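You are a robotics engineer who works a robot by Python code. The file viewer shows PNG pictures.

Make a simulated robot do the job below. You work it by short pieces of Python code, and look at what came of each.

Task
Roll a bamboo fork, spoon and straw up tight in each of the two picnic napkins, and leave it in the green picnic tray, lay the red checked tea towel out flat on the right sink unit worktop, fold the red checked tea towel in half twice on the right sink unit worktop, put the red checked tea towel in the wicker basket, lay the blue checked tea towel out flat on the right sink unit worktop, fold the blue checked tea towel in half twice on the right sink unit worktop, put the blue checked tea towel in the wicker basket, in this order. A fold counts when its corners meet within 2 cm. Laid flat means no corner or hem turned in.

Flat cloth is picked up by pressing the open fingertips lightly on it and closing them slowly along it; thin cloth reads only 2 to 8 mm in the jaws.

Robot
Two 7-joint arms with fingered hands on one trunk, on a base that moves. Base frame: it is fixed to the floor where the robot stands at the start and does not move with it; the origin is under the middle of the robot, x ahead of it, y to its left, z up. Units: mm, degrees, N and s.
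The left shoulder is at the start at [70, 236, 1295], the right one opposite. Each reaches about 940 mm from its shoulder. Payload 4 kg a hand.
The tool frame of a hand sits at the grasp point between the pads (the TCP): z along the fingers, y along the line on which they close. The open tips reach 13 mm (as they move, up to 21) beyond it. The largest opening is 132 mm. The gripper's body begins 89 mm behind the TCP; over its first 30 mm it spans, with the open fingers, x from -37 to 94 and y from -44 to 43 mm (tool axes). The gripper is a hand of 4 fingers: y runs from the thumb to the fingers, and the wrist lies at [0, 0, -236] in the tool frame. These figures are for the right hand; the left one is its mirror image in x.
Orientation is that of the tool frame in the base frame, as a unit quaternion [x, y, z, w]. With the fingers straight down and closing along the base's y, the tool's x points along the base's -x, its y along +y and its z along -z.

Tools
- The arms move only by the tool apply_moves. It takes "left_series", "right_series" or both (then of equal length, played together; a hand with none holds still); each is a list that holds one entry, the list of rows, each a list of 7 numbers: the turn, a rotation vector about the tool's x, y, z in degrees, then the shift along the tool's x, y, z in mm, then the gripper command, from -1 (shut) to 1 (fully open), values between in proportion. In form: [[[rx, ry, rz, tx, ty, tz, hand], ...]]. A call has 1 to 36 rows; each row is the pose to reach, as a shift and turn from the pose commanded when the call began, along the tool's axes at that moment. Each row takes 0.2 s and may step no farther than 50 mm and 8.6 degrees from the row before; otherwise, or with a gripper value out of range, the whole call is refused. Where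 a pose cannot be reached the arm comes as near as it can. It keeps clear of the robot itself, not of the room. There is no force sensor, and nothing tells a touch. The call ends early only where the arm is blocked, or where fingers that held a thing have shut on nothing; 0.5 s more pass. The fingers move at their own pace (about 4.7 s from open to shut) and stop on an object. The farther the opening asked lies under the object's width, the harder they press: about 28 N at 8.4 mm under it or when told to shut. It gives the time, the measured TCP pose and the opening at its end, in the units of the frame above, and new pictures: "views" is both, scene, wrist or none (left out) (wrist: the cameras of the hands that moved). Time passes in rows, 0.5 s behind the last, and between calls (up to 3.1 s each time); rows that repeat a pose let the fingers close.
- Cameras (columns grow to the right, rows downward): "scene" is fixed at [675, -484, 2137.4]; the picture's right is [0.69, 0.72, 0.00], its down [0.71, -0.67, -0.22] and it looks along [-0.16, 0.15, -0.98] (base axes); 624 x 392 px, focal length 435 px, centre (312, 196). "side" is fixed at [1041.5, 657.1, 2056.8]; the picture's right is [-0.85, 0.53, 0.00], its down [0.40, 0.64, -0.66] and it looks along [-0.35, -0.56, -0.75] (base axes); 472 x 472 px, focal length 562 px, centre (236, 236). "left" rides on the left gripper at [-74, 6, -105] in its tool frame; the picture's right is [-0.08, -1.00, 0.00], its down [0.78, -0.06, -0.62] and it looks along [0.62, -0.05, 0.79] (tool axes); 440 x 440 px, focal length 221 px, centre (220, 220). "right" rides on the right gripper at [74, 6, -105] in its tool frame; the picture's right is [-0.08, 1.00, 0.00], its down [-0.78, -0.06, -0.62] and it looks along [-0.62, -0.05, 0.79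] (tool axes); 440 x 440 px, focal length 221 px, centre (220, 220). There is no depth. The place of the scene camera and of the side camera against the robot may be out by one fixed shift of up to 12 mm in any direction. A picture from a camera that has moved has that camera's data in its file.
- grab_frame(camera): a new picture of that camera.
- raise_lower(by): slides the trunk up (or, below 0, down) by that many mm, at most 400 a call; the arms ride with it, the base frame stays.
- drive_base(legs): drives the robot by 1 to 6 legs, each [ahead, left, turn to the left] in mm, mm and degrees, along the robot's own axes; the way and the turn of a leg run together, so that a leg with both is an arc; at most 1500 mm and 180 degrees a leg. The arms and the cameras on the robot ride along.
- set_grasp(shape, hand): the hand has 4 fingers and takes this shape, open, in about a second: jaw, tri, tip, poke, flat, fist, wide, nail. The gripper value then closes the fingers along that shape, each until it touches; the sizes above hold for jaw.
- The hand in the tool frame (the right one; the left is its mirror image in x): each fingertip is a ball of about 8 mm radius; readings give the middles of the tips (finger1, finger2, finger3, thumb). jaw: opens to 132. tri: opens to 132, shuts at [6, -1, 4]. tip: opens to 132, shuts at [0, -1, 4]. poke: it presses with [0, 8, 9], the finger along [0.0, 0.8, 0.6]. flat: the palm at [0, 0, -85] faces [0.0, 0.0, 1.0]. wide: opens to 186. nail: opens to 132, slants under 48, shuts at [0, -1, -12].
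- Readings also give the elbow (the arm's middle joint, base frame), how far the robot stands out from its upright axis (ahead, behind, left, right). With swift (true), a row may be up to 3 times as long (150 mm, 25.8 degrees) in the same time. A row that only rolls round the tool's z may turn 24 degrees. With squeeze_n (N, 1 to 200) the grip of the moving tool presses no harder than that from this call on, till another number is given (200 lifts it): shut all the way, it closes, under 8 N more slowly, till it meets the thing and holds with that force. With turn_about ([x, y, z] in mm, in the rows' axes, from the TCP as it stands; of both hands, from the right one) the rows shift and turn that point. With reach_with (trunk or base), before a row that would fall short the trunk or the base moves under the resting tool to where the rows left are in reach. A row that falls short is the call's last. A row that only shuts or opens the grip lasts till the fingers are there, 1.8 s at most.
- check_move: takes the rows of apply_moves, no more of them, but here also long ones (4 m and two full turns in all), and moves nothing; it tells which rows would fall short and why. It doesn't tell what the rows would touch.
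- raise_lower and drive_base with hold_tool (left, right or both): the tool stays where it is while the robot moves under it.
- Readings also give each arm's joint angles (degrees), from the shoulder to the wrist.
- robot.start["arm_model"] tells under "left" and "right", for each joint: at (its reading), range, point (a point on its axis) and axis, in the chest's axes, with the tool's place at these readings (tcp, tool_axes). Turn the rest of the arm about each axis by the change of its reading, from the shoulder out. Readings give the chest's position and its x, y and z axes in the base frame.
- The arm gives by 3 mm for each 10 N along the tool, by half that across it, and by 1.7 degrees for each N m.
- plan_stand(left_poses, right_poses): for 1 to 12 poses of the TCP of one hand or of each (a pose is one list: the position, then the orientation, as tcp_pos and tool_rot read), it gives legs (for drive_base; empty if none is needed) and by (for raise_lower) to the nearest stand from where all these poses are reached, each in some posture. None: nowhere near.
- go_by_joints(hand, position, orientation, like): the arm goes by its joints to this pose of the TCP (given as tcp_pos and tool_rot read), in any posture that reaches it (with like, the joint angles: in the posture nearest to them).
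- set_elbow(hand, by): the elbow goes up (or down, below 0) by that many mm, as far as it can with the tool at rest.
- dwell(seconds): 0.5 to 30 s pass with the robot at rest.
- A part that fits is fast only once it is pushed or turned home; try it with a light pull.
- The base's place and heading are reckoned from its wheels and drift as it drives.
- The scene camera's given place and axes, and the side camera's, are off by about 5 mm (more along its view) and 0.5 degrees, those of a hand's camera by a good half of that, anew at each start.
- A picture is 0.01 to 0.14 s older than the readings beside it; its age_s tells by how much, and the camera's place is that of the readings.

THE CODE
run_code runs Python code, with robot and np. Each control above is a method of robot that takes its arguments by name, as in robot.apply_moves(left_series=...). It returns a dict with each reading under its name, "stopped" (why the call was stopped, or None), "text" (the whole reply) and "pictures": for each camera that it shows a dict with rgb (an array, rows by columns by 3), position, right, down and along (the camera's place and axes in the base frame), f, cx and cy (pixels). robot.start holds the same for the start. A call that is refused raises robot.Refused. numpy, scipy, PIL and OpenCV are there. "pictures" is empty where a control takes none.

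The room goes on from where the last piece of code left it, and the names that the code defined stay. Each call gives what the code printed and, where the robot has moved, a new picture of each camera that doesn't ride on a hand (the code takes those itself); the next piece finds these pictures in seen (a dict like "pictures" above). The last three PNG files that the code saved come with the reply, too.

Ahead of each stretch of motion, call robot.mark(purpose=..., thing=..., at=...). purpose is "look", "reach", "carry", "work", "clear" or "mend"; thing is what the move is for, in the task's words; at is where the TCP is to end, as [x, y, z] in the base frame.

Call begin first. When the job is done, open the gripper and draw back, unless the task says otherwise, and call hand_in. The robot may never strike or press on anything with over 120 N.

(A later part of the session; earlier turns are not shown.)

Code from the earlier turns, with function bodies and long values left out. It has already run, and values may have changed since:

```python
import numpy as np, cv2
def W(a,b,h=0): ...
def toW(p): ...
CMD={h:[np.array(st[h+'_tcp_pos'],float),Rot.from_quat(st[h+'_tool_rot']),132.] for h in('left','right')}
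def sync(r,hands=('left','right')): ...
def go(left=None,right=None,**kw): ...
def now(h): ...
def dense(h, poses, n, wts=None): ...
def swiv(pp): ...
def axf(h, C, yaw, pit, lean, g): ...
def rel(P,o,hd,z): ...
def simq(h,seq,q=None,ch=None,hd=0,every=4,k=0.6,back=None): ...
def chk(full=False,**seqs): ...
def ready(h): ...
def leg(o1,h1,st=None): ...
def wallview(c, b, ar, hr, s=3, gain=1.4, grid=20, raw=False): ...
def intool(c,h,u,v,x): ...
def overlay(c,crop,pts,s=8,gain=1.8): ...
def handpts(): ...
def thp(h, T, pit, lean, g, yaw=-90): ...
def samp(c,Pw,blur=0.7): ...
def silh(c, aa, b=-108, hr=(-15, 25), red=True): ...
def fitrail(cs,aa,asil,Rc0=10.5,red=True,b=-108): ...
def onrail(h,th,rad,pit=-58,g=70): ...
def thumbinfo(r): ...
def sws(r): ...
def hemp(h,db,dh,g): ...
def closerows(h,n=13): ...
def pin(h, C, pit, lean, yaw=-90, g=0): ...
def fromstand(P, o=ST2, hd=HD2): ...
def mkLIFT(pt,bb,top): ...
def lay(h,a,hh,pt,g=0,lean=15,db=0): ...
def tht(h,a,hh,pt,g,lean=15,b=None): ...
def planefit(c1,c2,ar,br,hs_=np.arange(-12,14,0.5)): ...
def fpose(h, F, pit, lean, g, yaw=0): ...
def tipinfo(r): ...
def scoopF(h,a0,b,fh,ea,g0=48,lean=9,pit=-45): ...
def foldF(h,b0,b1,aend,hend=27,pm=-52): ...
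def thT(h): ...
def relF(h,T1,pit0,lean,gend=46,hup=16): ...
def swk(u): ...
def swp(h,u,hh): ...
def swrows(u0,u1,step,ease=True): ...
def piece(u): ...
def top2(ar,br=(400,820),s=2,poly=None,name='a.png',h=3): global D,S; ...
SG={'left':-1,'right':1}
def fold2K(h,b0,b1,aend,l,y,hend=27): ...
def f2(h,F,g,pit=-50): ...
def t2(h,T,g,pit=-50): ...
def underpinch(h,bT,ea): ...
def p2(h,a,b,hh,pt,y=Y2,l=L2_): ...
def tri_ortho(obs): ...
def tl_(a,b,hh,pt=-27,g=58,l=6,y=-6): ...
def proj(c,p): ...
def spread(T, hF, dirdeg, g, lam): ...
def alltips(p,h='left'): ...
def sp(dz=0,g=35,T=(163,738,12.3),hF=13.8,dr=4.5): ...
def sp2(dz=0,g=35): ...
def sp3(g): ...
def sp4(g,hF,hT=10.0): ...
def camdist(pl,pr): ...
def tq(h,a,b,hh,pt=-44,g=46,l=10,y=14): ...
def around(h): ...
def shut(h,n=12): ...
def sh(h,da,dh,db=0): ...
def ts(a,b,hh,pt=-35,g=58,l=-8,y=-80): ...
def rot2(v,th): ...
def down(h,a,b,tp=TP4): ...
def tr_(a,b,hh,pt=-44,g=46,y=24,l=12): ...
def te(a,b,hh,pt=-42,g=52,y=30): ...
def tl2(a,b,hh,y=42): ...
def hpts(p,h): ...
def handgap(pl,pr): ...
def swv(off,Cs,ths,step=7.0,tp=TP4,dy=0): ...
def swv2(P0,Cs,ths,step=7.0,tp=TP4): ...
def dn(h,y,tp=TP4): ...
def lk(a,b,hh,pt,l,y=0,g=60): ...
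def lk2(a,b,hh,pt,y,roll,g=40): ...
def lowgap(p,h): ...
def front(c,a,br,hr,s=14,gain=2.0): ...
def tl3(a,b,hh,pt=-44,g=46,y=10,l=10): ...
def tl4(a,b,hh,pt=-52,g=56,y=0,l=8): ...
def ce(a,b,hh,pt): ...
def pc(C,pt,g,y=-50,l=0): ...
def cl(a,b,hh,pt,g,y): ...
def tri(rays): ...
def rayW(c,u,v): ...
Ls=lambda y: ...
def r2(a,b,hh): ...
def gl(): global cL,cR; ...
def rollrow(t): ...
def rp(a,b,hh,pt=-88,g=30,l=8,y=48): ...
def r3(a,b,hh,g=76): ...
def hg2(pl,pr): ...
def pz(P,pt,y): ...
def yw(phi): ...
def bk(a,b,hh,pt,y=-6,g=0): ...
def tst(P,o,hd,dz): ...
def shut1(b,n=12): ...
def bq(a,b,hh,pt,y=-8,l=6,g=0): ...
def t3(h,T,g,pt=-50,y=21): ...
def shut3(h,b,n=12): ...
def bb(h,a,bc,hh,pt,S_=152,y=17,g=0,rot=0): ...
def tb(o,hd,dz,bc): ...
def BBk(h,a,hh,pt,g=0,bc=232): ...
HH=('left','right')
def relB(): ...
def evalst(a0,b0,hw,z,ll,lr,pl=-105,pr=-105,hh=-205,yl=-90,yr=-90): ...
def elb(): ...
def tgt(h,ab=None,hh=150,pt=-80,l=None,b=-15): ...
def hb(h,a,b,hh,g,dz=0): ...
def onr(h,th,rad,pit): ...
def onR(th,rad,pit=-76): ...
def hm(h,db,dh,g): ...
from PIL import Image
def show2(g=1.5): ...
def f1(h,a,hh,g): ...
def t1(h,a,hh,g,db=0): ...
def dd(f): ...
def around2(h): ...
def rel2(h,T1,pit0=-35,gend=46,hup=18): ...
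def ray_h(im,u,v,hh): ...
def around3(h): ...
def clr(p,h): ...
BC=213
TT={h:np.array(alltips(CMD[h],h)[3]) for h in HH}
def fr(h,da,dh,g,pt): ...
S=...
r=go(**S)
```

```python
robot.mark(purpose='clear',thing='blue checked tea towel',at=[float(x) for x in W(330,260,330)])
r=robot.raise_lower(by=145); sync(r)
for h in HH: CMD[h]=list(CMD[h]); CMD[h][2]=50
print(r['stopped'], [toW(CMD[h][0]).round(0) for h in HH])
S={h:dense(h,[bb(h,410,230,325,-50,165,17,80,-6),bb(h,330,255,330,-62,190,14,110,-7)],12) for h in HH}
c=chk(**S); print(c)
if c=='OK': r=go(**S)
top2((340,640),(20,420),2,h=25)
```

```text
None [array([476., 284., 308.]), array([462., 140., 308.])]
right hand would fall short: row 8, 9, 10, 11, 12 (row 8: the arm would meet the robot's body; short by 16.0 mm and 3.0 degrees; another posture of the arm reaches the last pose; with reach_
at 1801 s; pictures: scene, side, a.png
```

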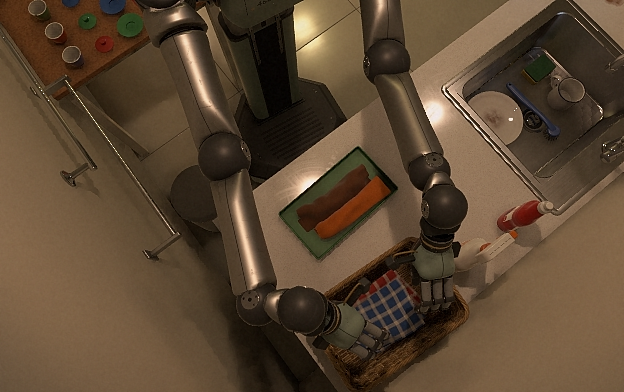

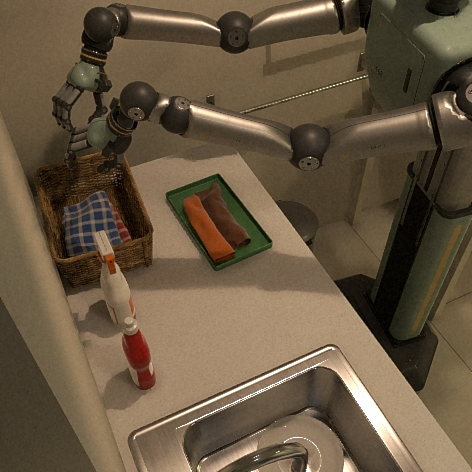

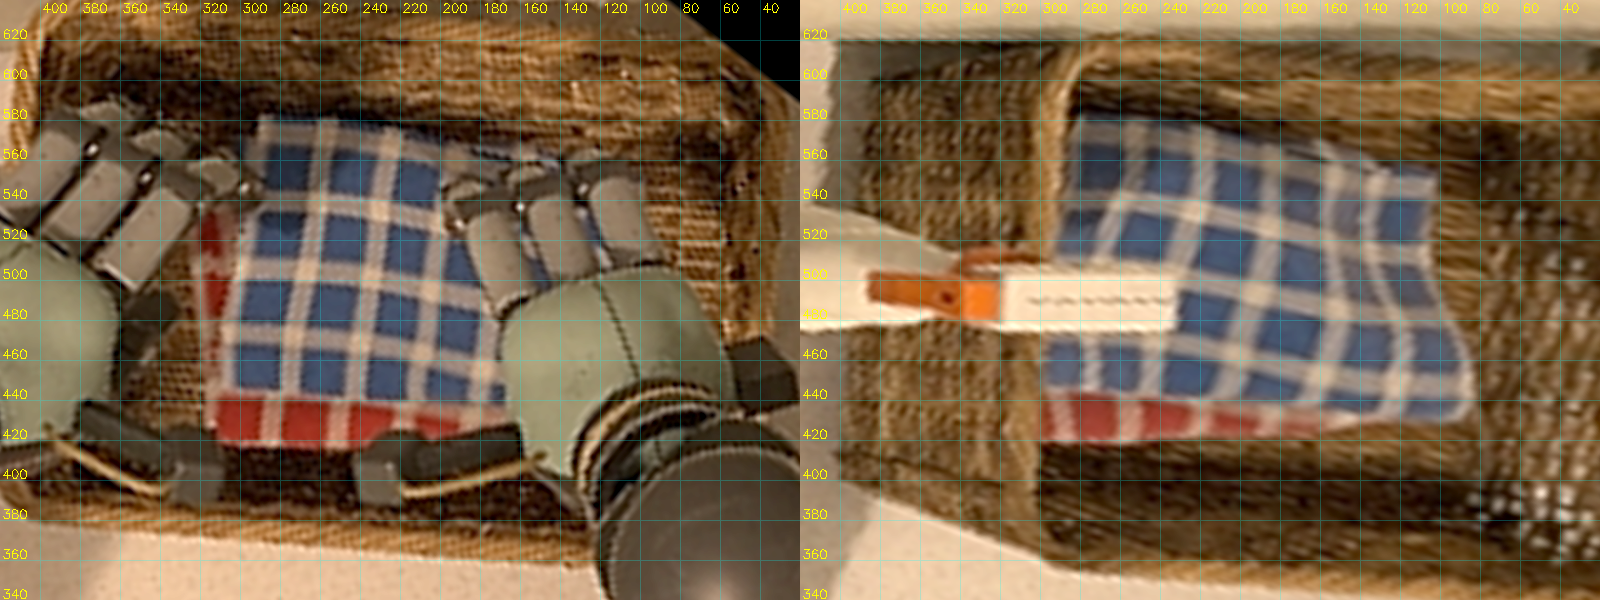

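```python
iL=robot.grab_frame(camera='left')['pictures']['left']; iR=robot.grab_frame(camera='right')['pictures']['right']
im=np.hstack([iL['rgb'][30:250,170:390],iR['rgb'][30:250,60:280]]).astype(float)*1.8
Image.fromarray(im.clip(0,255).astype('uint8')).resize((1760,880),Image.BICUBIC).save('c.png')
cands={}
for nm,(aR,bR,hR,pR,yR) in {'a':(390,140,350,-55,12),'b':(360,100,360,-60,5),'c':(380,120,380,-62,20),'d':(350,90,340,-60,20)}.items():
    S={'left':dense('left',[axf('left',(350,370,345),-14-7,-60,10,120)],14),'right':dense('right',[axf('right',(aR,bR,hR),yR,pR,10,120)],14)}
    cands[nm]=S; print(nm,chk(**S)[:120])
```

```text
a OK
b right hand would fall short: row 13, 14 (row 13: the arm would meet the robot's body; short by 9.0 mm and 2.0 degrees; a
c OK
d OK
at 1801 s; pictures: scene, side, c.png
```

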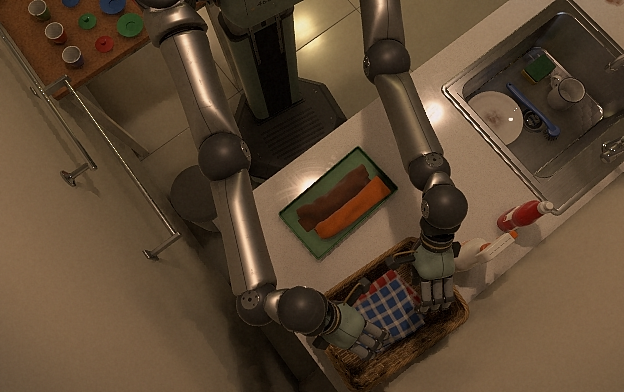

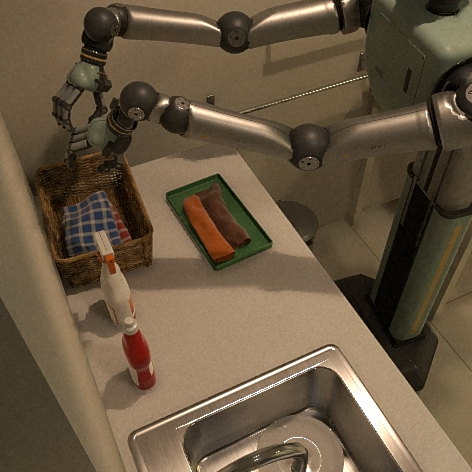

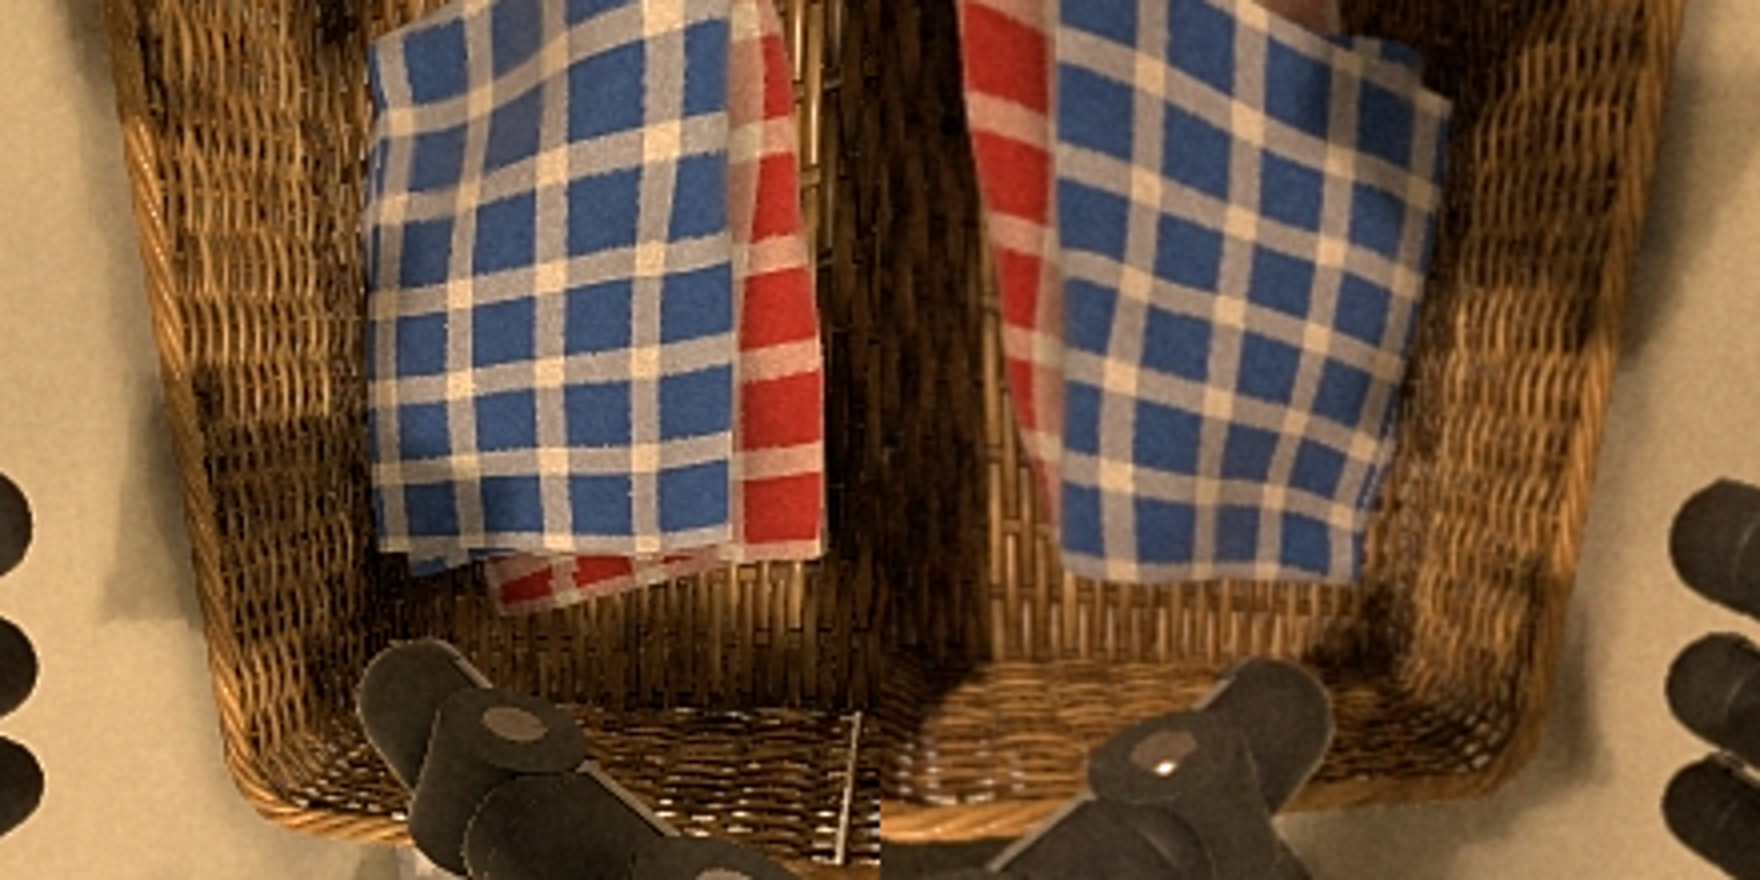

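```python
robot.mark(purpose='clear',thing='blue checked tea towel',at=[float(x) for x in W(350,230,345)])
r=go(**cands['d'])
S_=robot.grab_frame(camera='scene')['pictures']['scene']['rgb']; D_=robot.grab_frame(camera='side')['pictures']['side']['rgb']
a=Image.fromarray((S_[130:392,260:570].astype(float)*1.5).clip(0,255).astype('uint8')).resize((930,786),Image.BICUBIC)
b=Image.fromarray((D_[138:400,20:290].astype(float)*1.5).clip(0,255).astype('uint8')).resize((810,786),Image.BICUBIC)
Image.fromarray(np.hstack([np.array(a),np.array(b)])).save('a.png')
s0=robot.start['pictures']
a=Image.fromarray((s0['scene']['rgb'][130:392,260:570].astype(float)*1.5).clip(0,255).astype('uint8')).resize((930,786),Image.BICUBIC)
b=Image.fromarray((s0['side']['rgb'][138:400,20:290].astype(float)*1.5).clip(0,255).astype('uint8')).resize((810,786),Image.BICUBIC)
Image.fromarray(np.hstack([np.array(a),np.array(b)])).save('b.png')
iL=robot.grab_frame(camera='left')['pictures']['left']
for nm,(u,v) in {}.items(): pass
```

```text
left W [346.1 372.4 346.6] err [-1.   0.4  0.5] rot err [-0.3  0.1  0.2] gap 118.6 jaw
   tips [[-23.0, 67.3, 4.8], [0.0, 66.9, 5.1], [22.9, 67.6, 5.0], [0.4, -70.0, 4.2]] tip h [404.6 402.2 401.  283.7]
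   q [29.5, -13.3, -8.9, 108.9, -30.1, -79.1, 23.9] elbow [332.1, 28.8, 1123.1]
right W [346.9  88.9 348.1] err [-0.2  0.8  1.5] rot err [ 0.4 -0.  -0. ] gap 119.9 jaw
   tips [[22.8, 68.4, 4.9], [0.0, 68.6, 5.9], [-22.9, 68.2, 4.1], [0.1, -69.5, 4.3]] tip h [406.7 404.4 402.9 286. ]
   q [81.1, -20.7, 93.0, 86.3, -66.5, -115.7, -29.5] elbow [399.1, -288.0, 1348.1]
t 1804.8 chest [46.5, -58.4, 1401.1] stopped None
at 1805 s; pictures: scene, side, a.png, b.png
```

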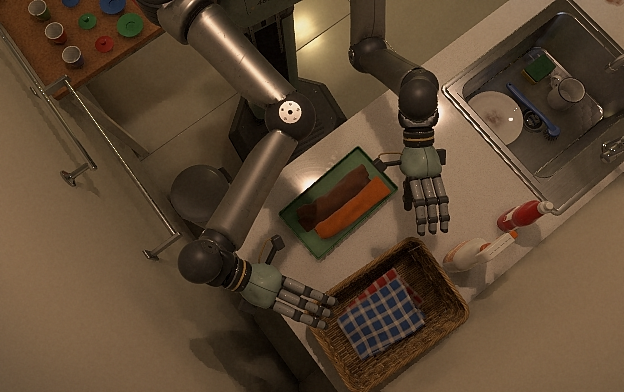

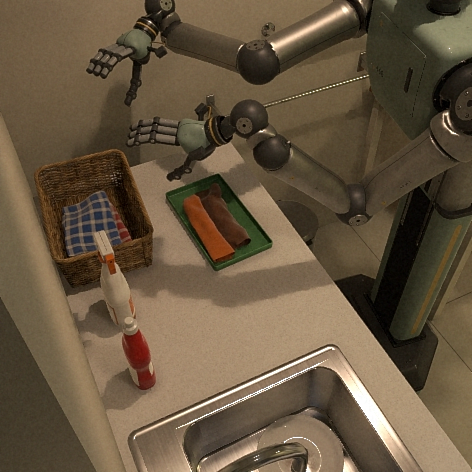

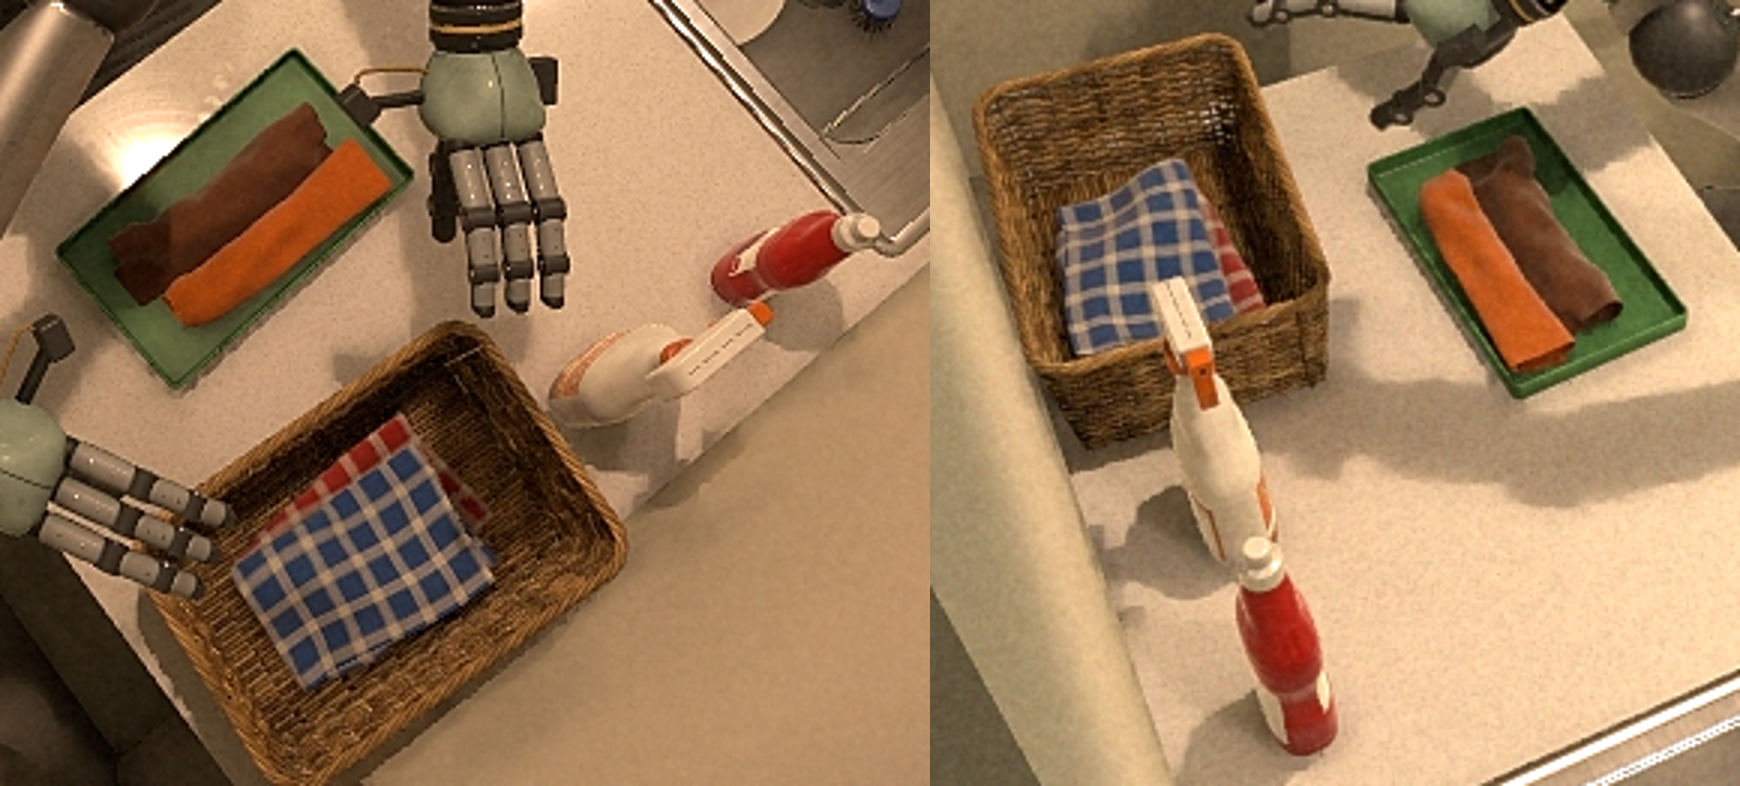

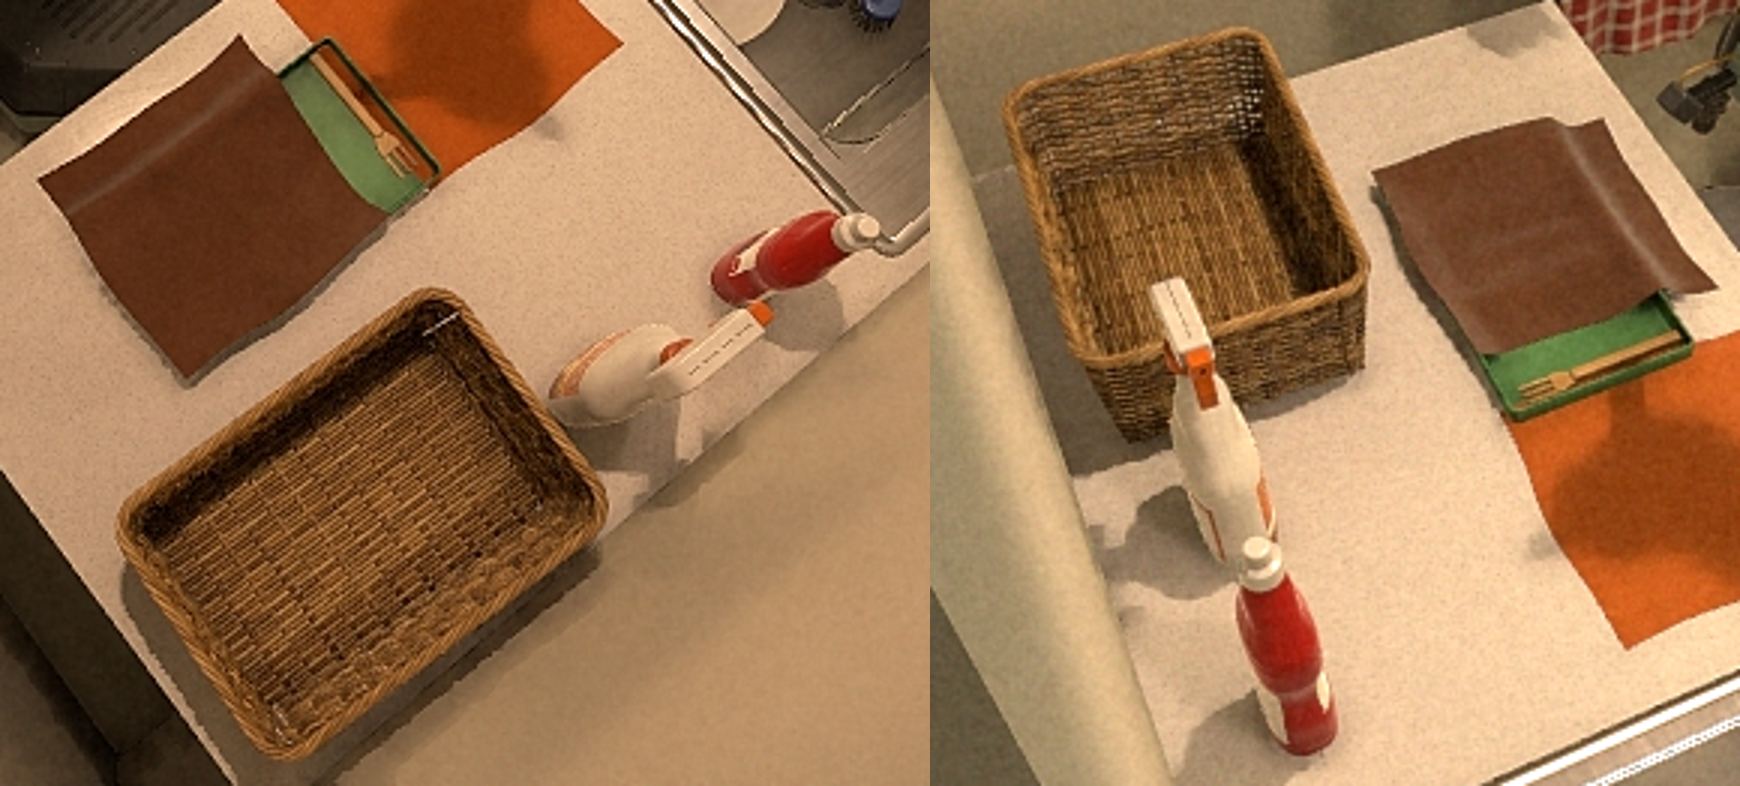

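```python
top2((500,610),(240,350),6,h=25)
iL=robot.grab_frame(camera='left')['pictures']['left']; iR=robot.grab_frame(camera='right')['pictures']['right']
im=np.hstack([iL['rgb'],iR['rgb']]).astype(float)*1.6
Image.fromarray(im.clip(0,255).astype('uint8')).resize((1760,880),Image.BICUBIC).save('c.png')
```

```text
at 1805 s; pictures: a.png, c.png
```

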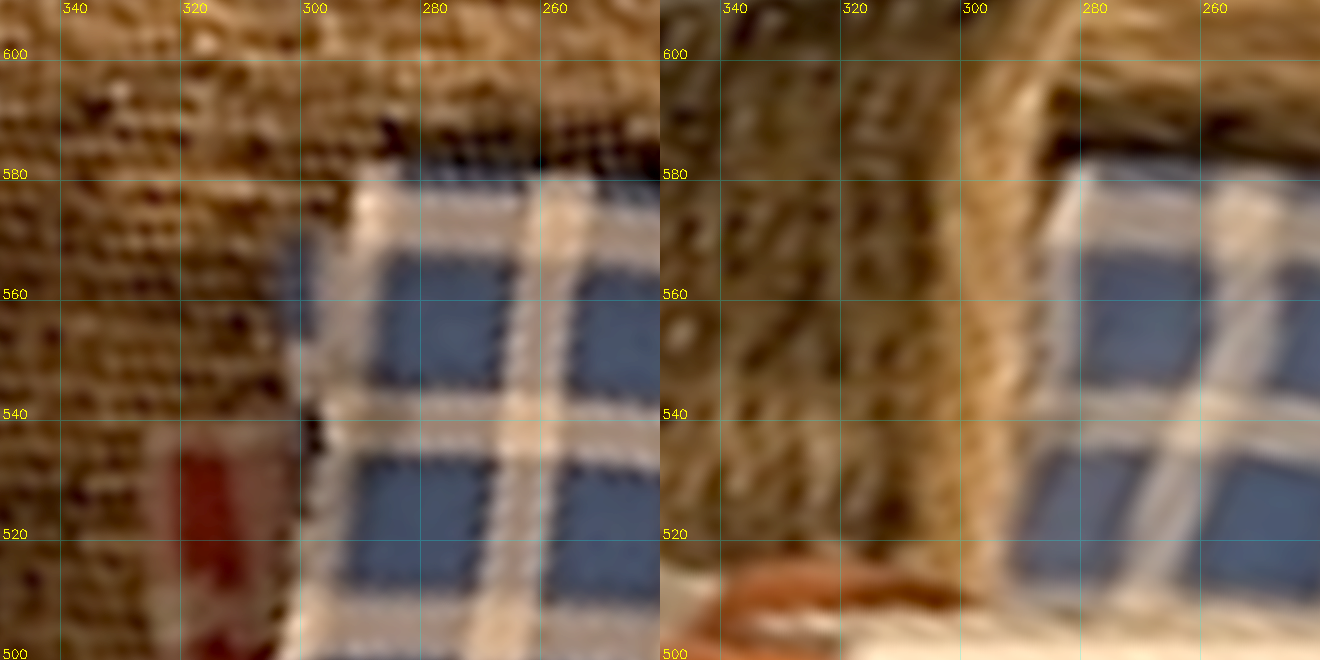

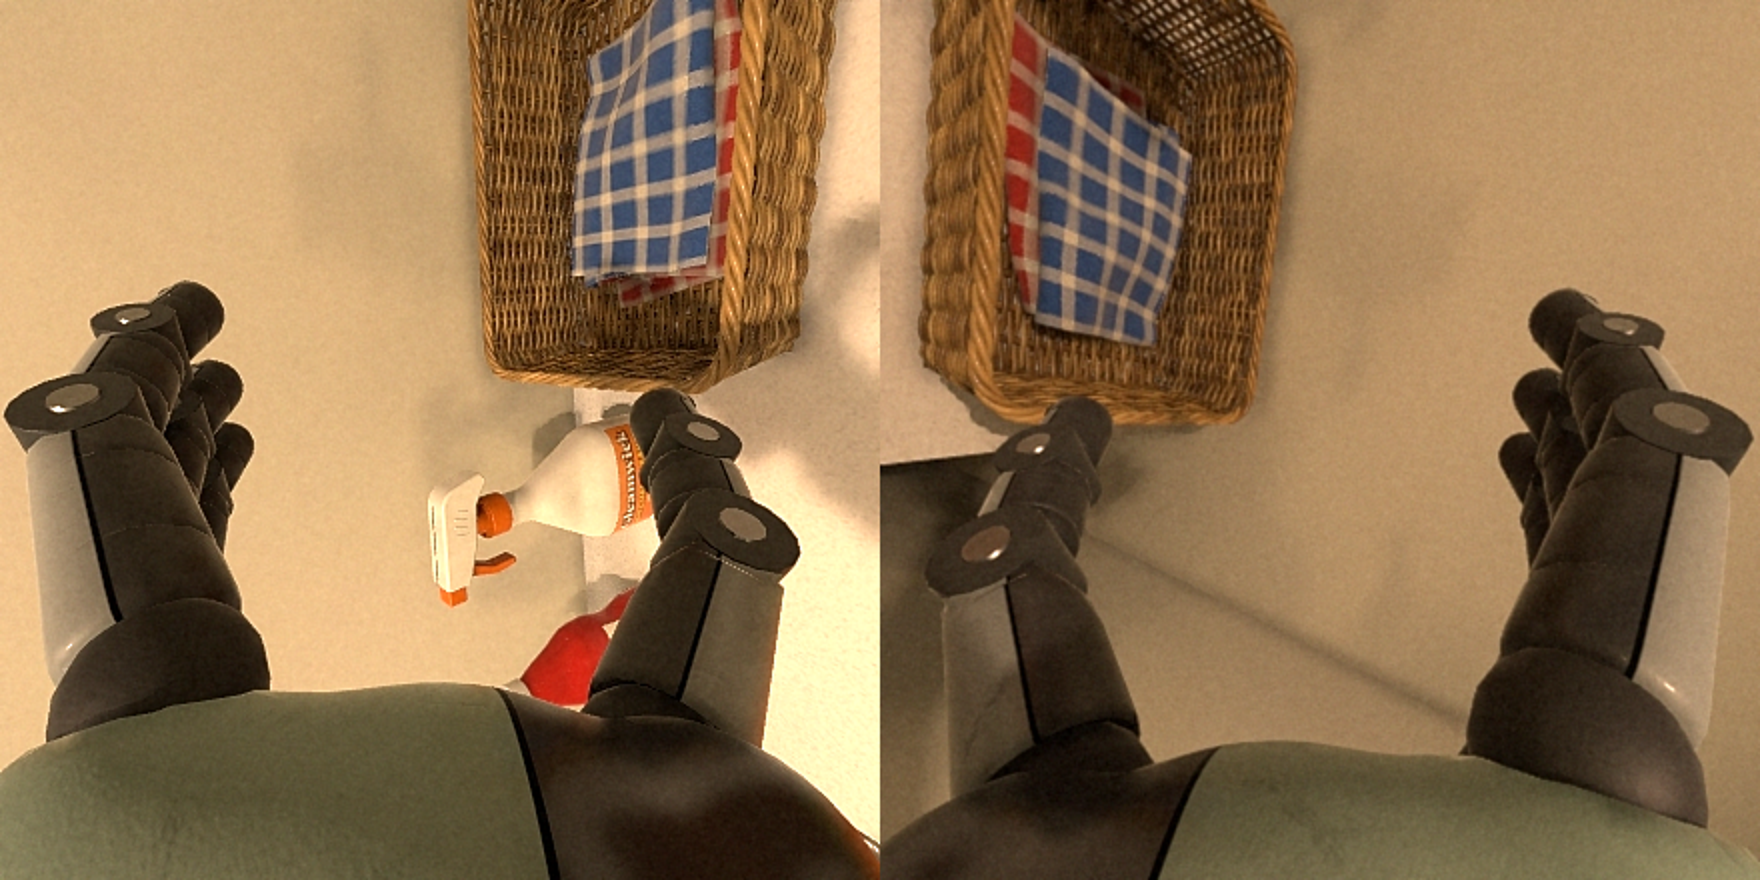

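Request:
hand_in()

```text
Handed in.
```

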